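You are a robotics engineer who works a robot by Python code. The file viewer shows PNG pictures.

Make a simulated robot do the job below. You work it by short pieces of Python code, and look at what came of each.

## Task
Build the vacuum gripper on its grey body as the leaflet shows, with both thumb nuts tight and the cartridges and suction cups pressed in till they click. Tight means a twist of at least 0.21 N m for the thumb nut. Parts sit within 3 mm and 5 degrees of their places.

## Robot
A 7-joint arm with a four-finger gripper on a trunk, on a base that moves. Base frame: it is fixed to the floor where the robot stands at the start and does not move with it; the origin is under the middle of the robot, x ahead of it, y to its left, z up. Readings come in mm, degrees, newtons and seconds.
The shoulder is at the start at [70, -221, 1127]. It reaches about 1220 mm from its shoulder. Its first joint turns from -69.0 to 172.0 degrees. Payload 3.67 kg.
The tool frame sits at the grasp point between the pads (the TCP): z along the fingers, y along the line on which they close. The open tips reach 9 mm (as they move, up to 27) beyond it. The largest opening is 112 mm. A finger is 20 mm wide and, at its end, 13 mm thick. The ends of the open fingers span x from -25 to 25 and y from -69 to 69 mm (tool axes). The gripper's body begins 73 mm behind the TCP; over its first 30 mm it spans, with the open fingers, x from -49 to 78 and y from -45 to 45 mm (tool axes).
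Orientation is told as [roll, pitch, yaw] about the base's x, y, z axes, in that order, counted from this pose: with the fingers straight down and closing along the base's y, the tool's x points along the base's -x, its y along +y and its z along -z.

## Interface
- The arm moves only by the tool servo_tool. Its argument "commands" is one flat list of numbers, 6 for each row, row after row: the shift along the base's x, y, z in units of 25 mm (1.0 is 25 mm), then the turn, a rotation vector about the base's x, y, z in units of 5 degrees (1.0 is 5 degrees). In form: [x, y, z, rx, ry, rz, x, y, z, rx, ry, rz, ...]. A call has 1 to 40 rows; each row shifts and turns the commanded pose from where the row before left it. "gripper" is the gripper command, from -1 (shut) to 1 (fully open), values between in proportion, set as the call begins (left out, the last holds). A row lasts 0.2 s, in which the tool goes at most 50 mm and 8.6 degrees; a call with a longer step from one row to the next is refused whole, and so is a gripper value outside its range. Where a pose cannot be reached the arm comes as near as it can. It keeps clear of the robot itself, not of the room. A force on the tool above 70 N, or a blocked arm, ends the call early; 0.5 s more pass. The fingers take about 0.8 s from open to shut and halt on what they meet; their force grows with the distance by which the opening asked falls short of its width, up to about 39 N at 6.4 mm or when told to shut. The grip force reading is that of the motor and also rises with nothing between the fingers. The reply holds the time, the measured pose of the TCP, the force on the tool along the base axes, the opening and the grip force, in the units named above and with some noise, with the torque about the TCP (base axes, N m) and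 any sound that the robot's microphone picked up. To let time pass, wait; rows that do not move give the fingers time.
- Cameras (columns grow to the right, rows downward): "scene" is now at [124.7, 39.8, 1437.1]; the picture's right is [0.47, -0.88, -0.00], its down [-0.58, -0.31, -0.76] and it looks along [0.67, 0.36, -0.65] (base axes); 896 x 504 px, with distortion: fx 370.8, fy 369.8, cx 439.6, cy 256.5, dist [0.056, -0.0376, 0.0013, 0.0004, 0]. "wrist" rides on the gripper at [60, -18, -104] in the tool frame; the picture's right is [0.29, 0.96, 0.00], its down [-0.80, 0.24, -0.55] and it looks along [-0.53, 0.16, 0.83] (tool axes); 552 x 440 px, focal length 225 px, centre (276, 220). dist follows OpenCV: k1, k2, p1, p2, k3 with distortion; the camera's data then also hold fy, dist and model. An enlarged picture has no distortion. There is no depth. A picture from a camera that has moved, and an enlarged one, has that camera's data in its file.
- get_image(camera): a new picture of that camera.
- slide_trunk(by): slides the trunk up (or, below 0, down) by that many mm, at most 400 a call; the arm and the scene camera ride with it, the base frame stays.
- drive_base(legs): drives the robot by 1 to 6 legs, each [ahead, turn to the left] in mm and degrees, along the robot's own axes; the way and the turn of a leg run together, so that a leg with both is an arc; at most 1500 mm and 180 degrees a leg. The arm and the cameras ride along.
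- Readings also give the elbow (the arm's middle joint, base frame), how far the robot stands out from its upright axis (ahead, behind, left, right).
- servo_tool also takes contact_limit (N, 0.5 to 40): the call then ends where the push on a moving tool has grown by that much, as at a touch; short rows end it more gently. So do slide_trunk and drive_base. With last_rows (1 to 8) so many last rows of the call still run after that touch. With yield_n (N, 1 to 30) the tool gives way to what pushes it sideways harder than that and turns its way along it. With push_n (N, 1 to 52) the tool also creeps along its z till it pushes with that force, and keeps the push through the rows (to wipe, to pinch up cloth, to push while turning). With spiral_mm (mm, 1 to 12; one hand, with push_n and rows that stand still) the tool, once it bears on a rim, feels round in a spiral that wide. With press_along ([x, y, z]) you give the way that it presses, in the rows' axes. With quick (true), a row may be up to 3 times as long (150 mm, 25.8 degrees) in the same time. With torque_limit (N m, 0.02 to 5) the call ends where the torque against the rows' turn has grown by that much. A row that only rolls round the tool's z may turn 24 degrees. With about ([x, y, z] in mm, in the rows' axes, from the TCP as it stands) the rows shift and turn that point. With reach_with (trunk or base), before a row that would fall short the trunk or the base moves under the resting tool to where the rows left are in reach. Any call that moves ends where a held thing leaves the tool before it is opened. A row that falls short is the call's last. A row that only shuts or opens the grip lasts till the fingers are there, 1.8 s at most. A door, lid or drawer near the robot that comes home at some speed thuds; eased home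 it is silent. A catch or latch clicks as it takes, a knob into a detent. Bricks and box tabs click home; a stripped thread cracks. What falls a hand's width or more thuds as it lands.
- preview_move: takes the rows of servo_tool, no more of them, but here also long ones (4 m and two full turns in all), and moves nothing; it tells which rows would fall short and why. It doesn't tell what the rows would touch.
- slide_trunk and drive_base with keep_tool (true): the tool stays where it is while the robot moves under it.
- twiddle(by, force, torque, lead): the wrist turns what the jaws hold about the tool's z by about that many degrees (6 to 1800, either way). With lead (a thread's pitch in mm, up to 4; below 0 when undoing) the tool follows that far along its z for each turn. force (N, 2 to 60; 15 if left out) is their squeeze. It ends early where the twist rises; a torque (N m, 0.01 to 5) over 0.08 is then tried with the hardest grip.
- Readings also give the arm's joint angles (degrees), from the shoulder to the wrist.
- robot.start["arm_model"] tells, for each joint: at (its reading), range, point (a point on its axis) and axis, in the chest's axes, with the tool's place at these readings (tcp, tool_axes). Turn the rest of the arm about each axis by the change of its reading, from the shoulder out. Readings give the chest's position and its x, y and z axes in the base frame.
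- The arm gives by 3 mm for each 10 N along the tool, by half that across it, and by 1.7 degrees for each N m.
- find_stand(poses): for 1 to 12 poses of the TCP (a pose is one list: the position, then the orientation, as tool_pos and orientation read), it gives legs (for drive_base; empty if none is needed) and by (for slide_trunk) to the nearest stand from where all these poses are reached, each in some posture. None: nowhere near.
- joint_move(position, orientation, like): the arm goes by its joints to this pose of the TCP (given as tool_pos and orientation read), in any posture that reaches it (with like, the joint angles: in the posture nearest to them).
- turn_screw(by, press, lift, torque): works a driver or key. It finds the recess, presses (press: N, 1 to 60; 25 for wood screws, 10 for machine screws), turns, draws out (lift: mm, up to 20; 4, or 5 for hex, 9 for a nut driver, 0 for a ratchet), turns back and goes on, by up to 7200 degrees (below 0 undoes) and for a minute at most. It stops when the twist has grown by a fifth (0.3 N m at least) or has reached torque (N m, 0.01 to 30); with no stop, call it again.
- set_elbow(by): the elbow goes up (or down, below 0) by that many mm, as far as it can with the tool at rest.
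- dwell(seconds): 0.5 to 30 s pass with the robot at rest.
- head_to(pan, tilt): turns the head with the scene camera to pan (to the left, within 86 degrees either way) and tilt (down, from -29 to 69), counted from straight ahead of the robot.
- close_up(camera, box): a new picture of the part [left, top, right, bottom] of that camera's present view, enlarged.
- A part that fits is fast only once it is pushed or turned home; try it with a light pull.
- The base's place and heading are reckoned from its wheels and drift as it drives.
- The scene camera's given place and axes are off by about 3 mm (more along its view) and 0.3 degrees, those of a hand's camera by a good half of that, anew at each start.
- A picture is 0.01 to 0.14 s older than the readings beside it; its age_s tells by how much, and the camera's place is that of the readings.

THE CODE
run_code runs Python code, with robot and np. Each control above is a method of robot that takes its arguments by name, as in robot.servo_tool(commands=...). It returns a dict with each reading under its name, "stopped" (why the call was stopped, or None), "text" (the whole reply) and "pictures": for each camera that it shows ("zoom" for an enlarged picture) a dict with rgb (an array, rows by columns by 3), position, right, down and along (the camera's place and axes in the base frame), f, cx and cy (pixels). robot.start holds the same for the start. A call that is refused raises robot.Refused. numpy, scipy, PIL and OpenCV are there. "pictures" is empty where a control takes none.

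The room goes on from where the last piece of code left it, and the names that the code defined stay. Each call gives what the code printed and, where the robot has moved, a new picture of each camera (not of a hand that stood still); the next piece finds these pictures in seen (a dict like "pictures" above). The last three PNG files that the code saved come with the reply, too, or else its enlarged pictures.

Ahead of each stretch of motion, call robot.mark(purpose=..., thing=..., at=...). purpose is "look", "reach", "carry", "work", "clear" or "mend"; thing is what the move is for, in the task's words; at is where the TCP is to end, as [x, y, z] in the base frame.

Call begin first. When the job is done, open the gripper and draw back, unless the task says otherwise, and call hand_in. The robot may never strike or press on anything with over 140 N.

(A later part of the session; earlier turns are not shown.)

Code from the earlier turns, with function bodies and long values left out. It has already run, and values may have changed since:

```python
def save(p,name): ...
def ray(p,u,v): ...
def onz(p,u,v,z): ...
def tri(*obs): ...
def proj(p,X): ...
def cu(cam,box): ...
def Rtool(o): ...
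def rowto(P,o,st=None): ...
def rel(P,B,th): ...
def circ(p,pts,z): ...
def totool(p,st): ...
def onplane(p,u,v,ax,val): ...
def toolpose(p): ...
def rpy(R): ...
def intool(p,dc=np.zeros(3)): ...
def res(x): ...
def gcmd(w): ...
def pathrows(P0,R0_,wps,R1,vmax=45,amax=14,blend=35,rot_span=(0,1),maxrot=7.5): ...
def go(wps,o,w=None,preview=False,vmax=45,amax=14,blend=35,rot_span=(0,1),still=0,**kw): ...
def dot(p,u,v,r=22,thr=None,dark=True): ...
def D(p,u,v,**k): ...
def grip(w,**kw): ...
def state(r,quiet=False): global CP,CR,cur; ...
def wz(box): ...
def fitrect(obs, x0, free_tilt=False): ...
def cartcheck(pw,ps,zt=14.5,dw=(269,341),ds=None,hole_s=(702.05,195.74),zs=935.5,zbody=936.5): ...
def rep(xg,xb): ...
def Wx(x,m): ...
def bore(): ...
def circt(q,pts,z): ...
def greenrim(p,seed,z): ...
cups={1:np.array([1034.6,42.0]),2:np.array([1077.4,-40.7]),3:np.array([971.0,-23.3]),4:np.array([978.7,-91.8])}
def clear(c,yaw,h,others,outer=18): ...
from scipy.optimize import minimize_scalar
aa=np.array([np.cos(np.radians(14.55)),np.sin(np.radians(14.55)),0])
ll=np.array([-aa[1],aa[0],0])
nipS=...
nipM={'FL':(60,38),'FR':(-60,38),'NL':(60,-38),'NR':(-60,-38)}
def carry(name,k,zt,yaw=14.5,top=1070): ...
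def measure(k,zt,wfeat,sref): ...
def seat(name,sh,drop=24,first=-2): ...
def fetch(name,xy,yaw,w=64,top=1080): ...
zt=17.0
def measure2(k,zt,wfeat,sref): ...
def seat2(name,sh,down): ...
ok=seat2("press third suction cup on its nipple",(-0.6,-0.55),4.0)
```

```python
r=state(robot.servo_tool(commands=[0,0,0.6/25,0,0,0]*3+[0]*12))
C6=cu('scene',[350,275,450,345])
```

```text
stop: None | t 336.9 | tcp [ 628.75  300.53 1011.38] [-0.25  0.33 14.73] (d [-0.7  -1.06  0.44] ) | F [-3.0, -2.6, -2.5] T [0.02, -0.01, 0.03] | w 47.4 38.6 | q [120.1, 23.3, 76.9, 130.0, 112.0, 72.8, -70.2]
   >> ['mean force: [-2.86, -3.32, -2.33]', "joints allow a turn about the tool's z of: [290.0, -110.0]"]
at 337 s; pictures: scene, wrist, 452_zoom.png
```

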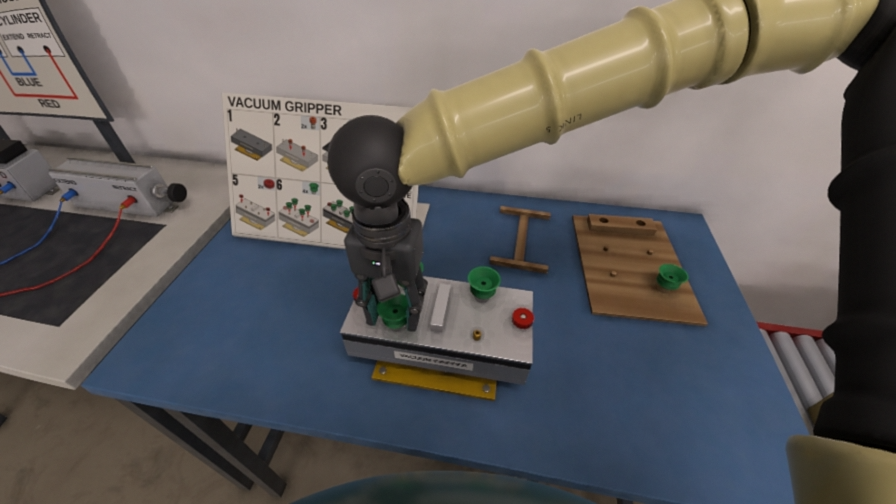

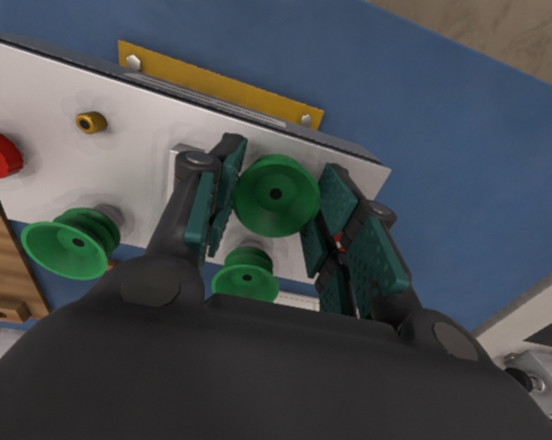

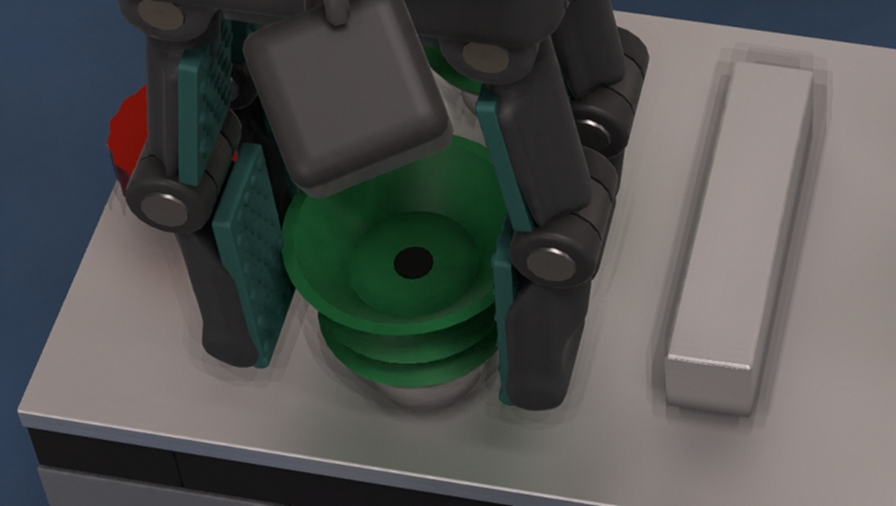

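```python
r=state(robot.servo_tool(commands=[0,0,0.5/25,0,0,0]*2+[0]*12))
```

```text
stop: None | t 337.8 | tcp [ 628.83  300.42 1011.36] [-0.19  0.41 14.8 ] (d [-0.66 -1.04  0.48] ) | F [-3.7, -0.8, -5.3] T [0.01, 0.0, 0.04] | w 47.4 38.8 | q [120.1, 23.3, 77.0, 130.0, 112.1, 72.7, -70.2]
   >> ['mean force: [-3.77, -0.59, -5.24]', "joints allow a turn about the tool's z of: [290.0, -110.0]"]
at 338 s; pictures: scene, wrist
```

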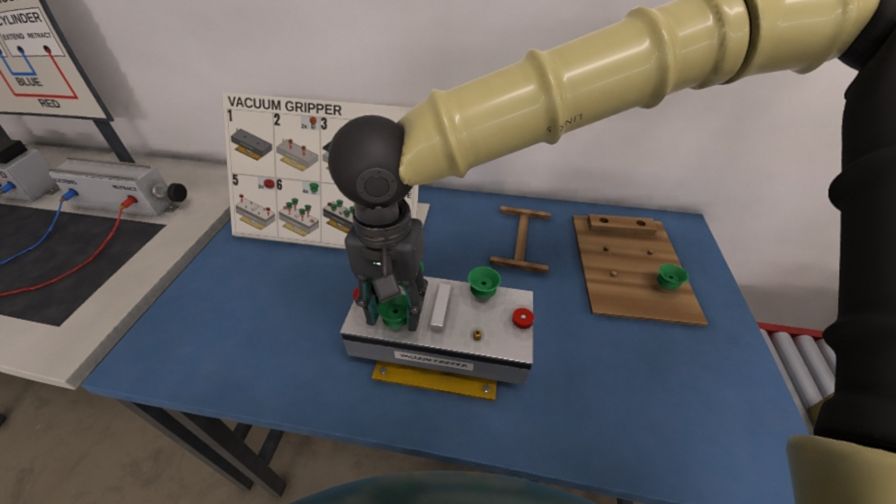

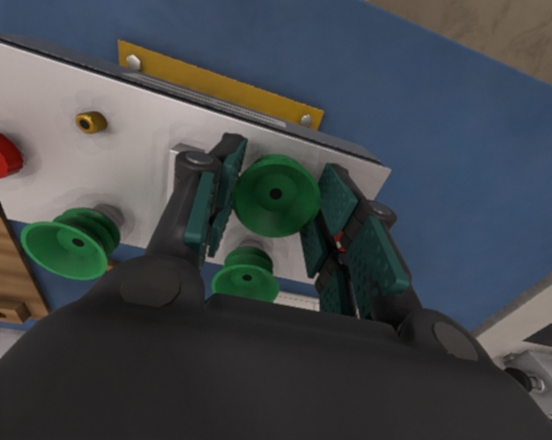

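```python
robot.mark(purpose="clear",thing="third suction cup",at=[629,300,1065])
grip(64)
t,o,p=fetch("fourth suction cup",cups[4],14.5)
go(t,o,vmax=14,amax=10)
grip(0)
C3=wz([205,120,355,260]);C4=cu('scene',[630,235,730,305])
```

```text
stop: None | t 338.8 | tcp [ 629.12  300.16 1011.27] [-0.11  0.4  14.8 ] (d [-0.65 -1.12  0.47] ) | F [-0.2, 0.6, 0.2] T [0.0, 0.01, 0.0] | w 63.9 0.2 | q [120.1, 23.4, 76.9, 130.1, 112.0, 72.7, -70.3]
   >> ['mean force: [-0.57, 0.18, 0.52]', "joints allow a turn about the tool's z of: [290.0, -110.0]"]
stop: None | t 343.1 | tcp [980.77 -91.88 945.13] [ 0.   -0.24 14.37] (d [ 0.86 -0.24  1.14] ) | F [-0.1, -0.7, -0.5] T [-0.02, 0.02, -0.03] | w 63.9 0.1 | q [115.3, 76.4, 66.6, 118.1, 95.5, 88.3, -129.5]
   >> ["joints allow a turn about the tool's z of: [300.0, -40.0]"]
cup at [979.7 -92.7 895. ]
stop: None | t 344.2 | tcp [979.9  -92.01 910.8 ] [ 0.03 -0.15 14.38] (d [ 0.6  -0.38 -0.19] ) | F [0.2, 0.3, 0.0] T [-0.01, 0.0, 0.02] | w 63.9 0.0 | q [113.3, 76.4, 64.7, 118.3, 93.3, 85.2, -129.4]
   >> ["joints allow a turn about the tool's z of: [300.0, -40.0]"]
stop: None | t 345.2 | tcp [980.54 -92.38 911.36] [ 0.21 -0.17 14.47] (d [ 0.12 -1.23 -1.33] ) | F [-0.6, 0.8, 1.6] T [0.01, 0.03, -0.01] | w 46.2 38.7 | q [113.4, 76.5, 64.8, 118.2, 93.5, 85.1, -129.6]
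   >> ['mean force: [-0.33, 0.33, 0.5]', "joints allow a turn about the tool's z of: [300.0, -40.0]"]
at 345 s; pictures: scene, wrist, 461_zoom.png, 466_zoom.png, 467_zoom.png
```

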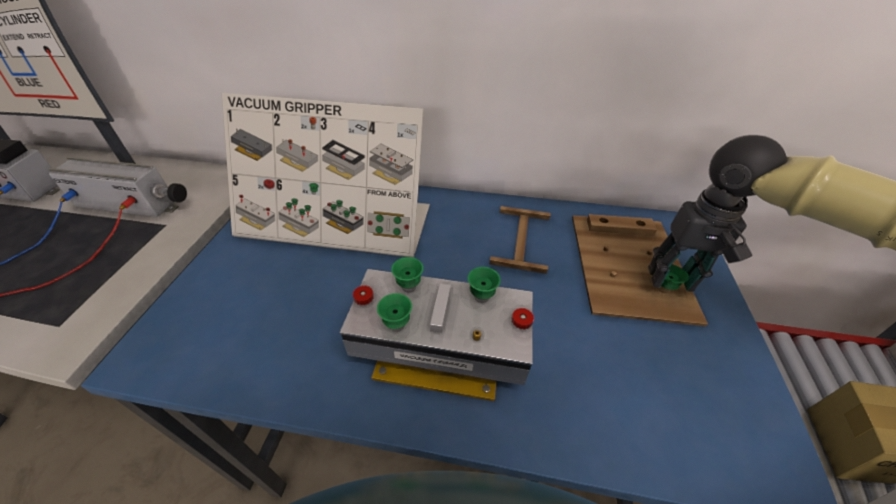

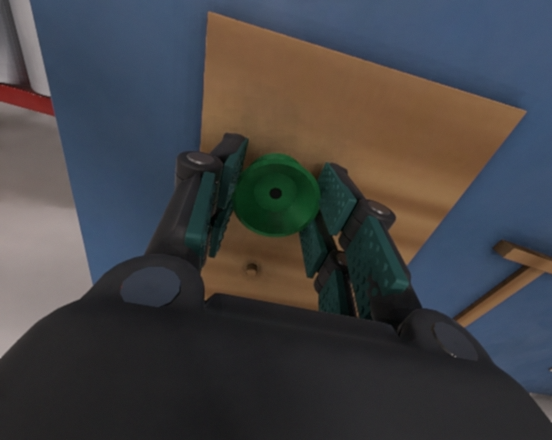

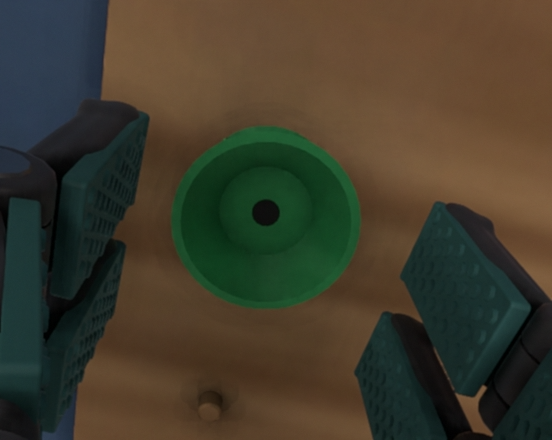

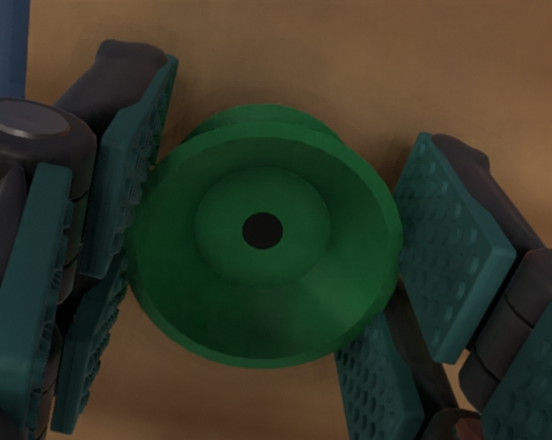

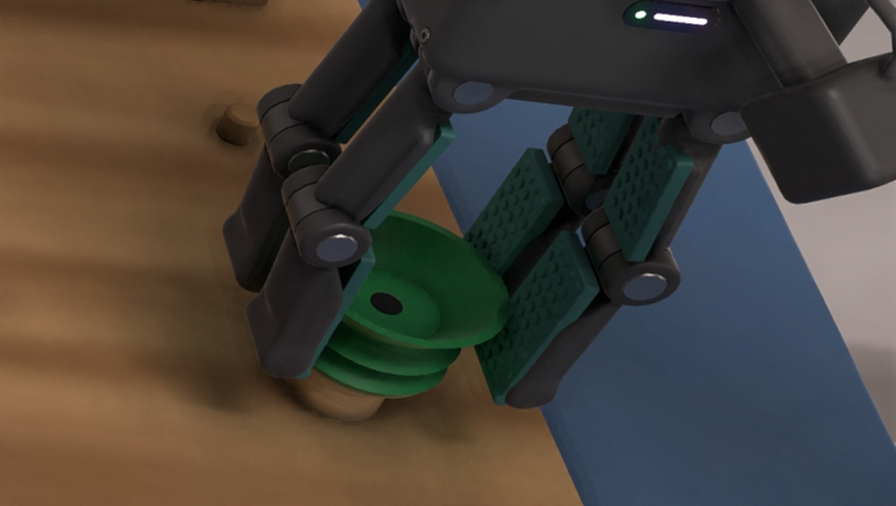

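```python
zt=16.7
PC=np.array([680.9,251.3,970.3]);nip={k:PC+m[0]*ll+m[1]*aa for k,m in nipM.items()}
carry("fourth suction cup to the near right nipple",'NR',zt,top=1078)
```

```text
dot in tool [ 1.29 -0.65 16.7 ]
stop: None | t 349.3 | tcp [ 658.69  185.86 1025.28] [ 0.16  0.18 14.42] (d [ 0.03 -0.11  2.24] ) | F [0.1, 0.4, -0.1] T [0.01, -0.02, 0.01] | w 46.2 38.1 | q [122.4, 39.1, 76.4, 139.5, 112.3, 76.6, -75.2]
   >> ["joints allow a turn about the tool's z of: [300.0, -100.0]"]
at 349 s; pictures: scene, wrist, 469_zoom.png
```

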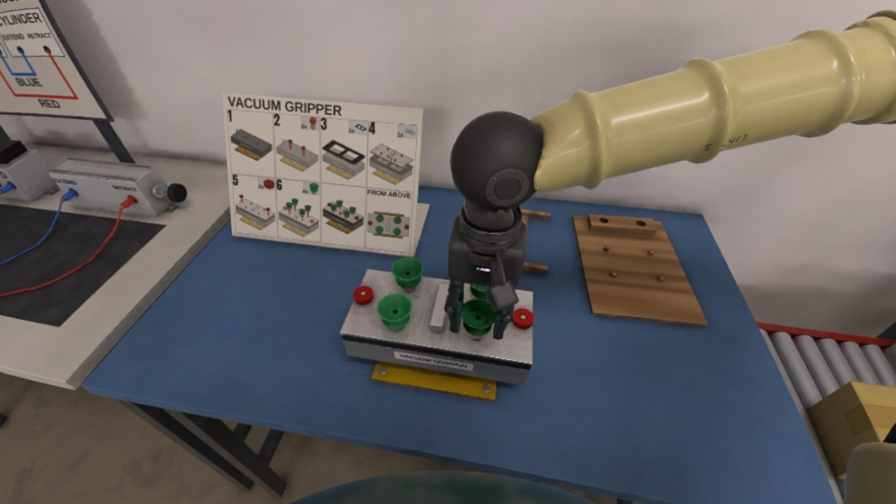

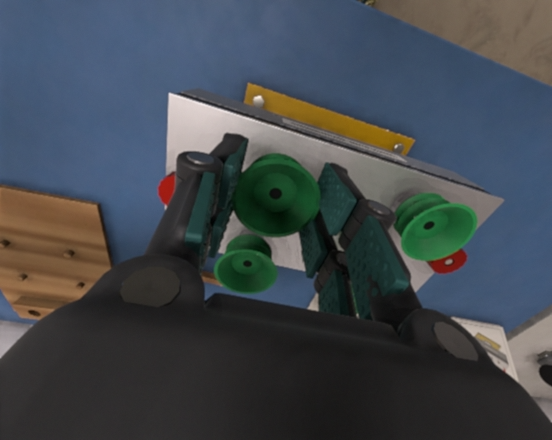

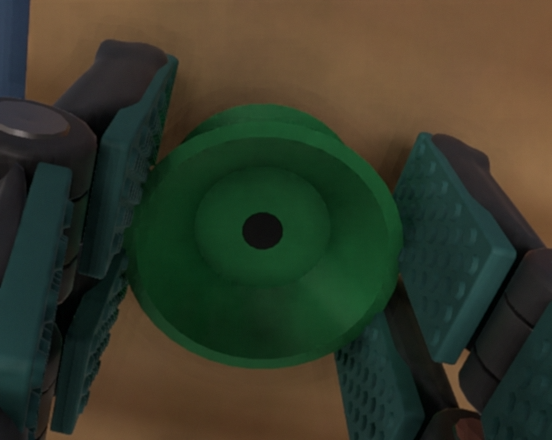

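```python
sw,ss=measure2('NR',zt,[('cup',(60,-38,34.8)),('cup',(-60,38,34.8)),('stud',(125,0,14))],None)
Z=wz([130,60,230,140]);print(onz(Z,*proj(Z,onz(seen['wrist'],168.5,93,958.3)),958.3),PC-140*ll-65*aa)
```

```text
cup (60, -38, 34.8) [ 6.9 -2.7]
cup (-60, 38, 34.8) [ 0.2 -2. ]
stud (125, 0, 14) [6.1 7.6]
wrist fit [679.88 250.95 959.37  14.18] [ 1.6  2.9 -0.7 -0.1 -1.2 -3.6] shift [ 0.17 -1.55 -3.61]
scene corr [0. 0.] shift [ 0.56 -1.5 ]
[652.18  99.36 958.3 ] [653.16  99.46 970.3 ]
at 349 s; pictures: sc.png
```

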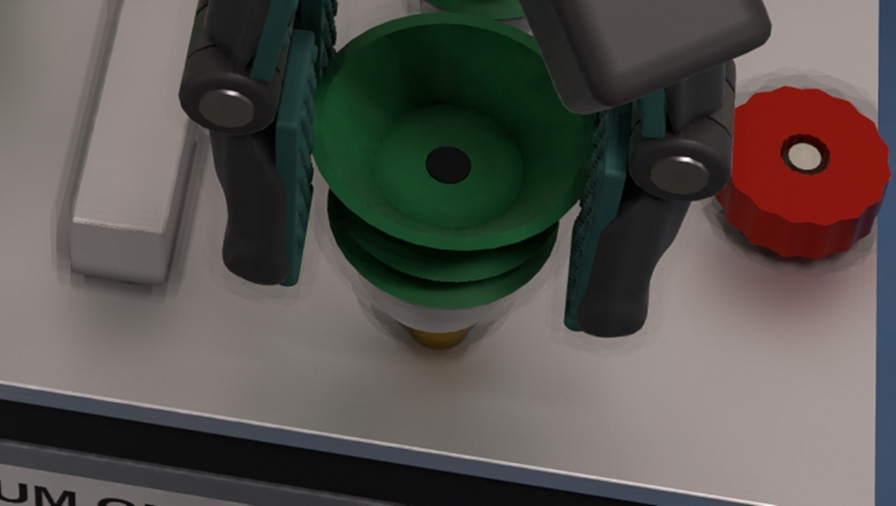

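```python
robot.mark(purpose="work",thing="press fourth suction cup on its nipple",at=[659.0,184.4,1010])
state(robot.servo_tool(commands=[0.35/25,-1.5/25,-1.3/25,0,0,0,0,0,-1.3/25,0,0,0],contact_limit=6))
r=state(robot.servo_tool(commands=[0.]*18,push_n=24,spiral_mm=2.5))
if 'snap' in r['text'] and CP[2]<1013:
    r=state(robot.servo_tool(commands=[0,0,0.6/25,0,0,0]*3+[0]*12))
C6=cu('scene',[430,285,530,355])
```

```text
stop: None | t 349.9 | tcp [ 659.81  184.73 1023.81] [ 0.14  0.2  14.44] (d [ 0.98 -0.47  0.58] ) | F [0.2, 0.7, 0.0] T [-0.03, -0.02, 0.0] | w 46.2 39.4 | q [122.3, 39.4, 76.2, 139.6, 112.1, 76.6, -75.4]
   >> ["joints allow a turn about the tool's z of: [300.0, -100.0]"]
stop: stopped in row 3: it sank and bears again, or is held from two sides; the commanded pose is now the measured one | t 352.9 | tcp [ 659.5   184.5  1010.94] [ 0.22  0.08 14.47] (d [ 1.6  -0.2  -0.49] ) | F [-3.6, -0.5, 0.0] T [0.05, -0.01, 0.0] | w 46.2 38.3 | q [121.6, 39.1, 75.1, 140.1, 110.4, 75.5, -74.7]
   >> ['mean force: [-0.67, 0.27, 5.09]', "joints allow a turn about the tool's z of: [300.0, -100.0]", 'the tool went since the first touch: [-0.4, 0.2, -0.7]', 'heard: snap', 'stopped in row 3: it sank and bears again, or is held from two sides; the commanded pose is now the measured one']
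stop: None | t 354.0 | tcp [ 659.49  184.47 1010.95] [ 0.23  0.13 14.47] (d [ 1.61 -0.15 -0.49] ) | F [-1.8, 0.8, -6.9] T [0.08, 0.02, -0.01] | w 46.2 38.7 | q [121.6, 39.1, 75.1, 140.2, 110.4, 75.5, -74.7]
   >> ['mean force: [-2.13, 1.68, -5.98]', "joints allow a turn about the tool's z of: [300.0, -100.0]"]
at 354 s; pictures: scene, wrist, 487_zoom.png
```

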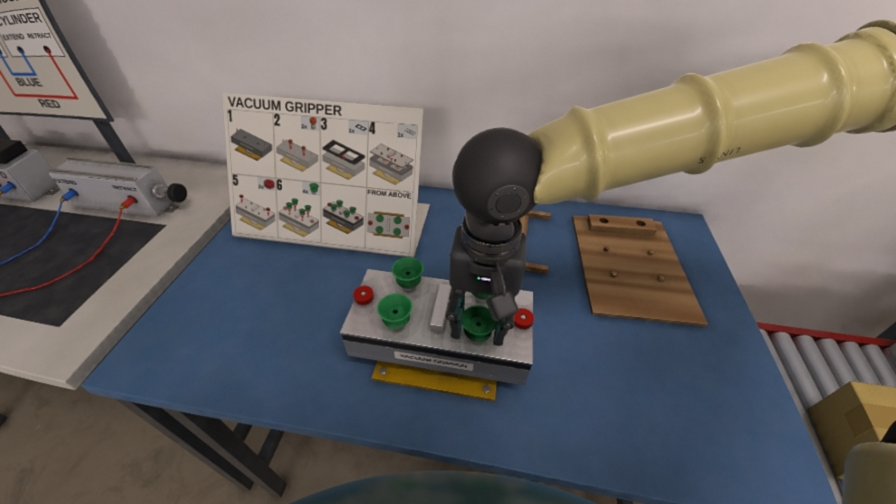

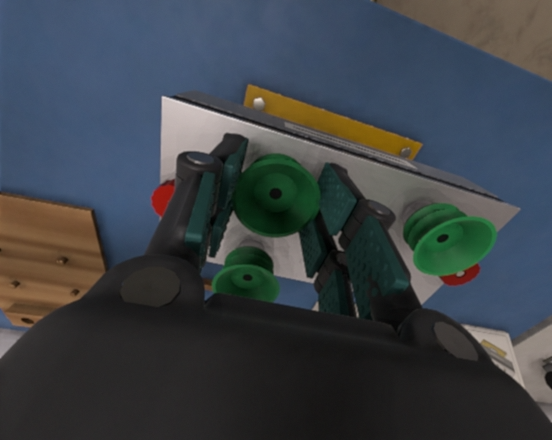

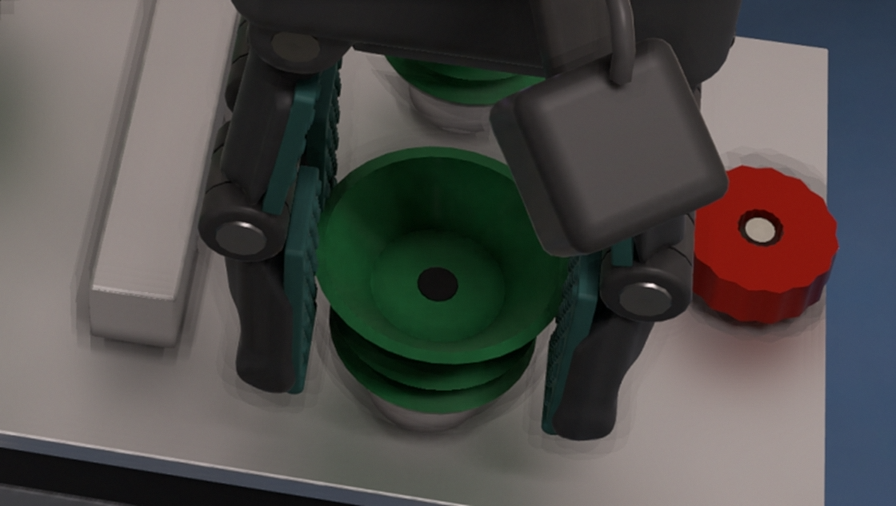

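```python
robot.mark(purpose="clear",thing="finished vacuum gripper",at=[770,70,1150])
grip(66)
go([[CP[0],CP[1],1110],[770,70,1150]],[0,0,14.5],w=112.2,blend=45)
E1=cu('scene',[330,245,550,405]);E2=cu('scene',[335,250,445,345]);E3=cu('scene',[435,260,545,360])
for k,v in nipS.items():
    q=proj(E1,np.r_[v,992]);s=minimize_scalar(lambda z:np.linalg.norm(onz(*D(E1,*q,r=14),z)[:2]-v),bounds=(980,1010),method='bounded');print(k,round(s.x,1),round(s.fun,2))
```

```text
stop: None | t 355.0 | tcp [ 659.88  184.19 1010.85] [ 0.25  0.13 14.47] (d [ 1.64 -0.19 -0.49] ) | F [-0.6, 0.5, 0.5] T [0.02, 0.02, -0.01] | w 65.9 0.1 | q [121.6, 39.2, 75.1, 140.2, 110.4, 75.5, -74.7]
   >> ['mean force: [-0.84, 0.06, -0.19]', "joints allow a turn about the tool's z of: [300.0, -100.0]"]
stop: None | t 357.2 | tcp [ 770.28   69.22 1151.86] [ 0.07  0.   14.48] (d [ 0.85 -0.84 -0.52] ) | F [-0.1, -0.6, 0.8] T [0.02, -0.01, 0.01] | w 111.8 0.0 | q [130.2, 58.6, 79.9, 131.1, 121.5, 95.0, -98.0]
   >> ["joints allow a turn about the tool's z of: [290.0, -80.0]"]
FL 991.8 0.33
FR 991.5 0.15
NL 991.6 0.13
NR 991.5 0.21
at 357 s; pictures: scene, wrist, 493_zoom.png, 494_zoom.png, 495_zoom.png
```

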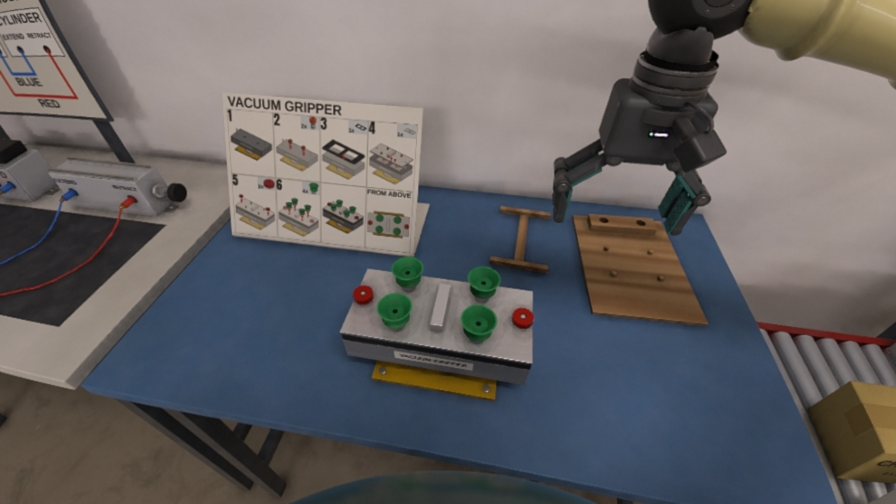

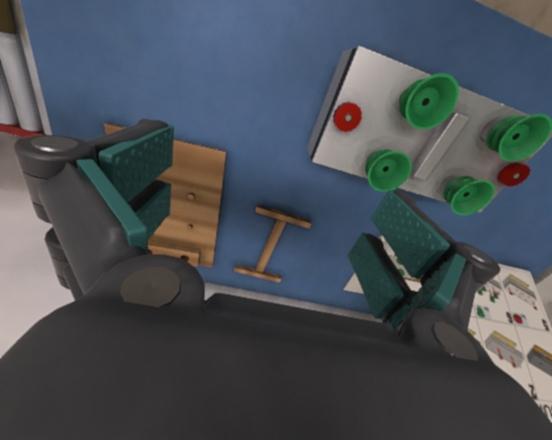

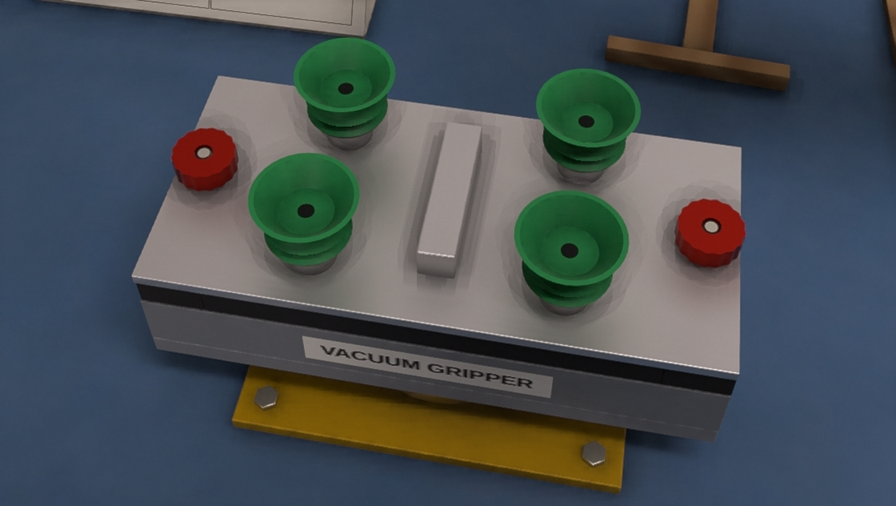

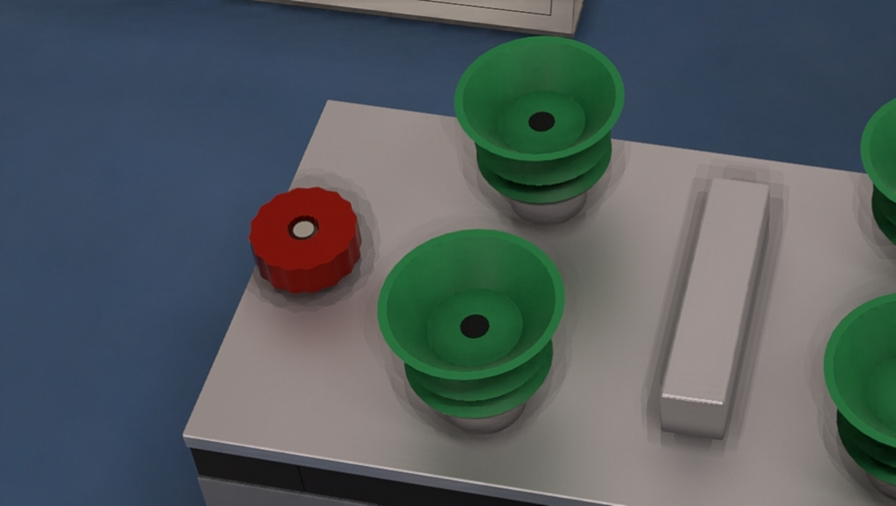

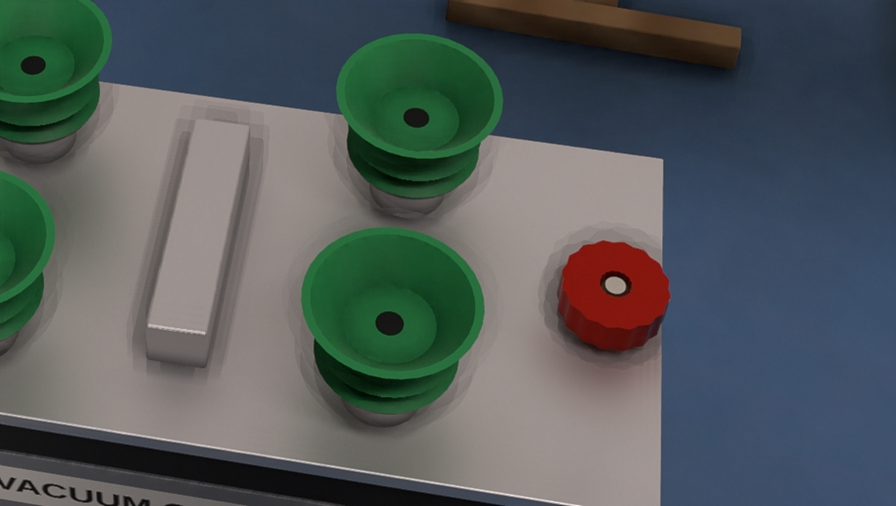

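Request:
hand_in()

```text
Handed in.
```

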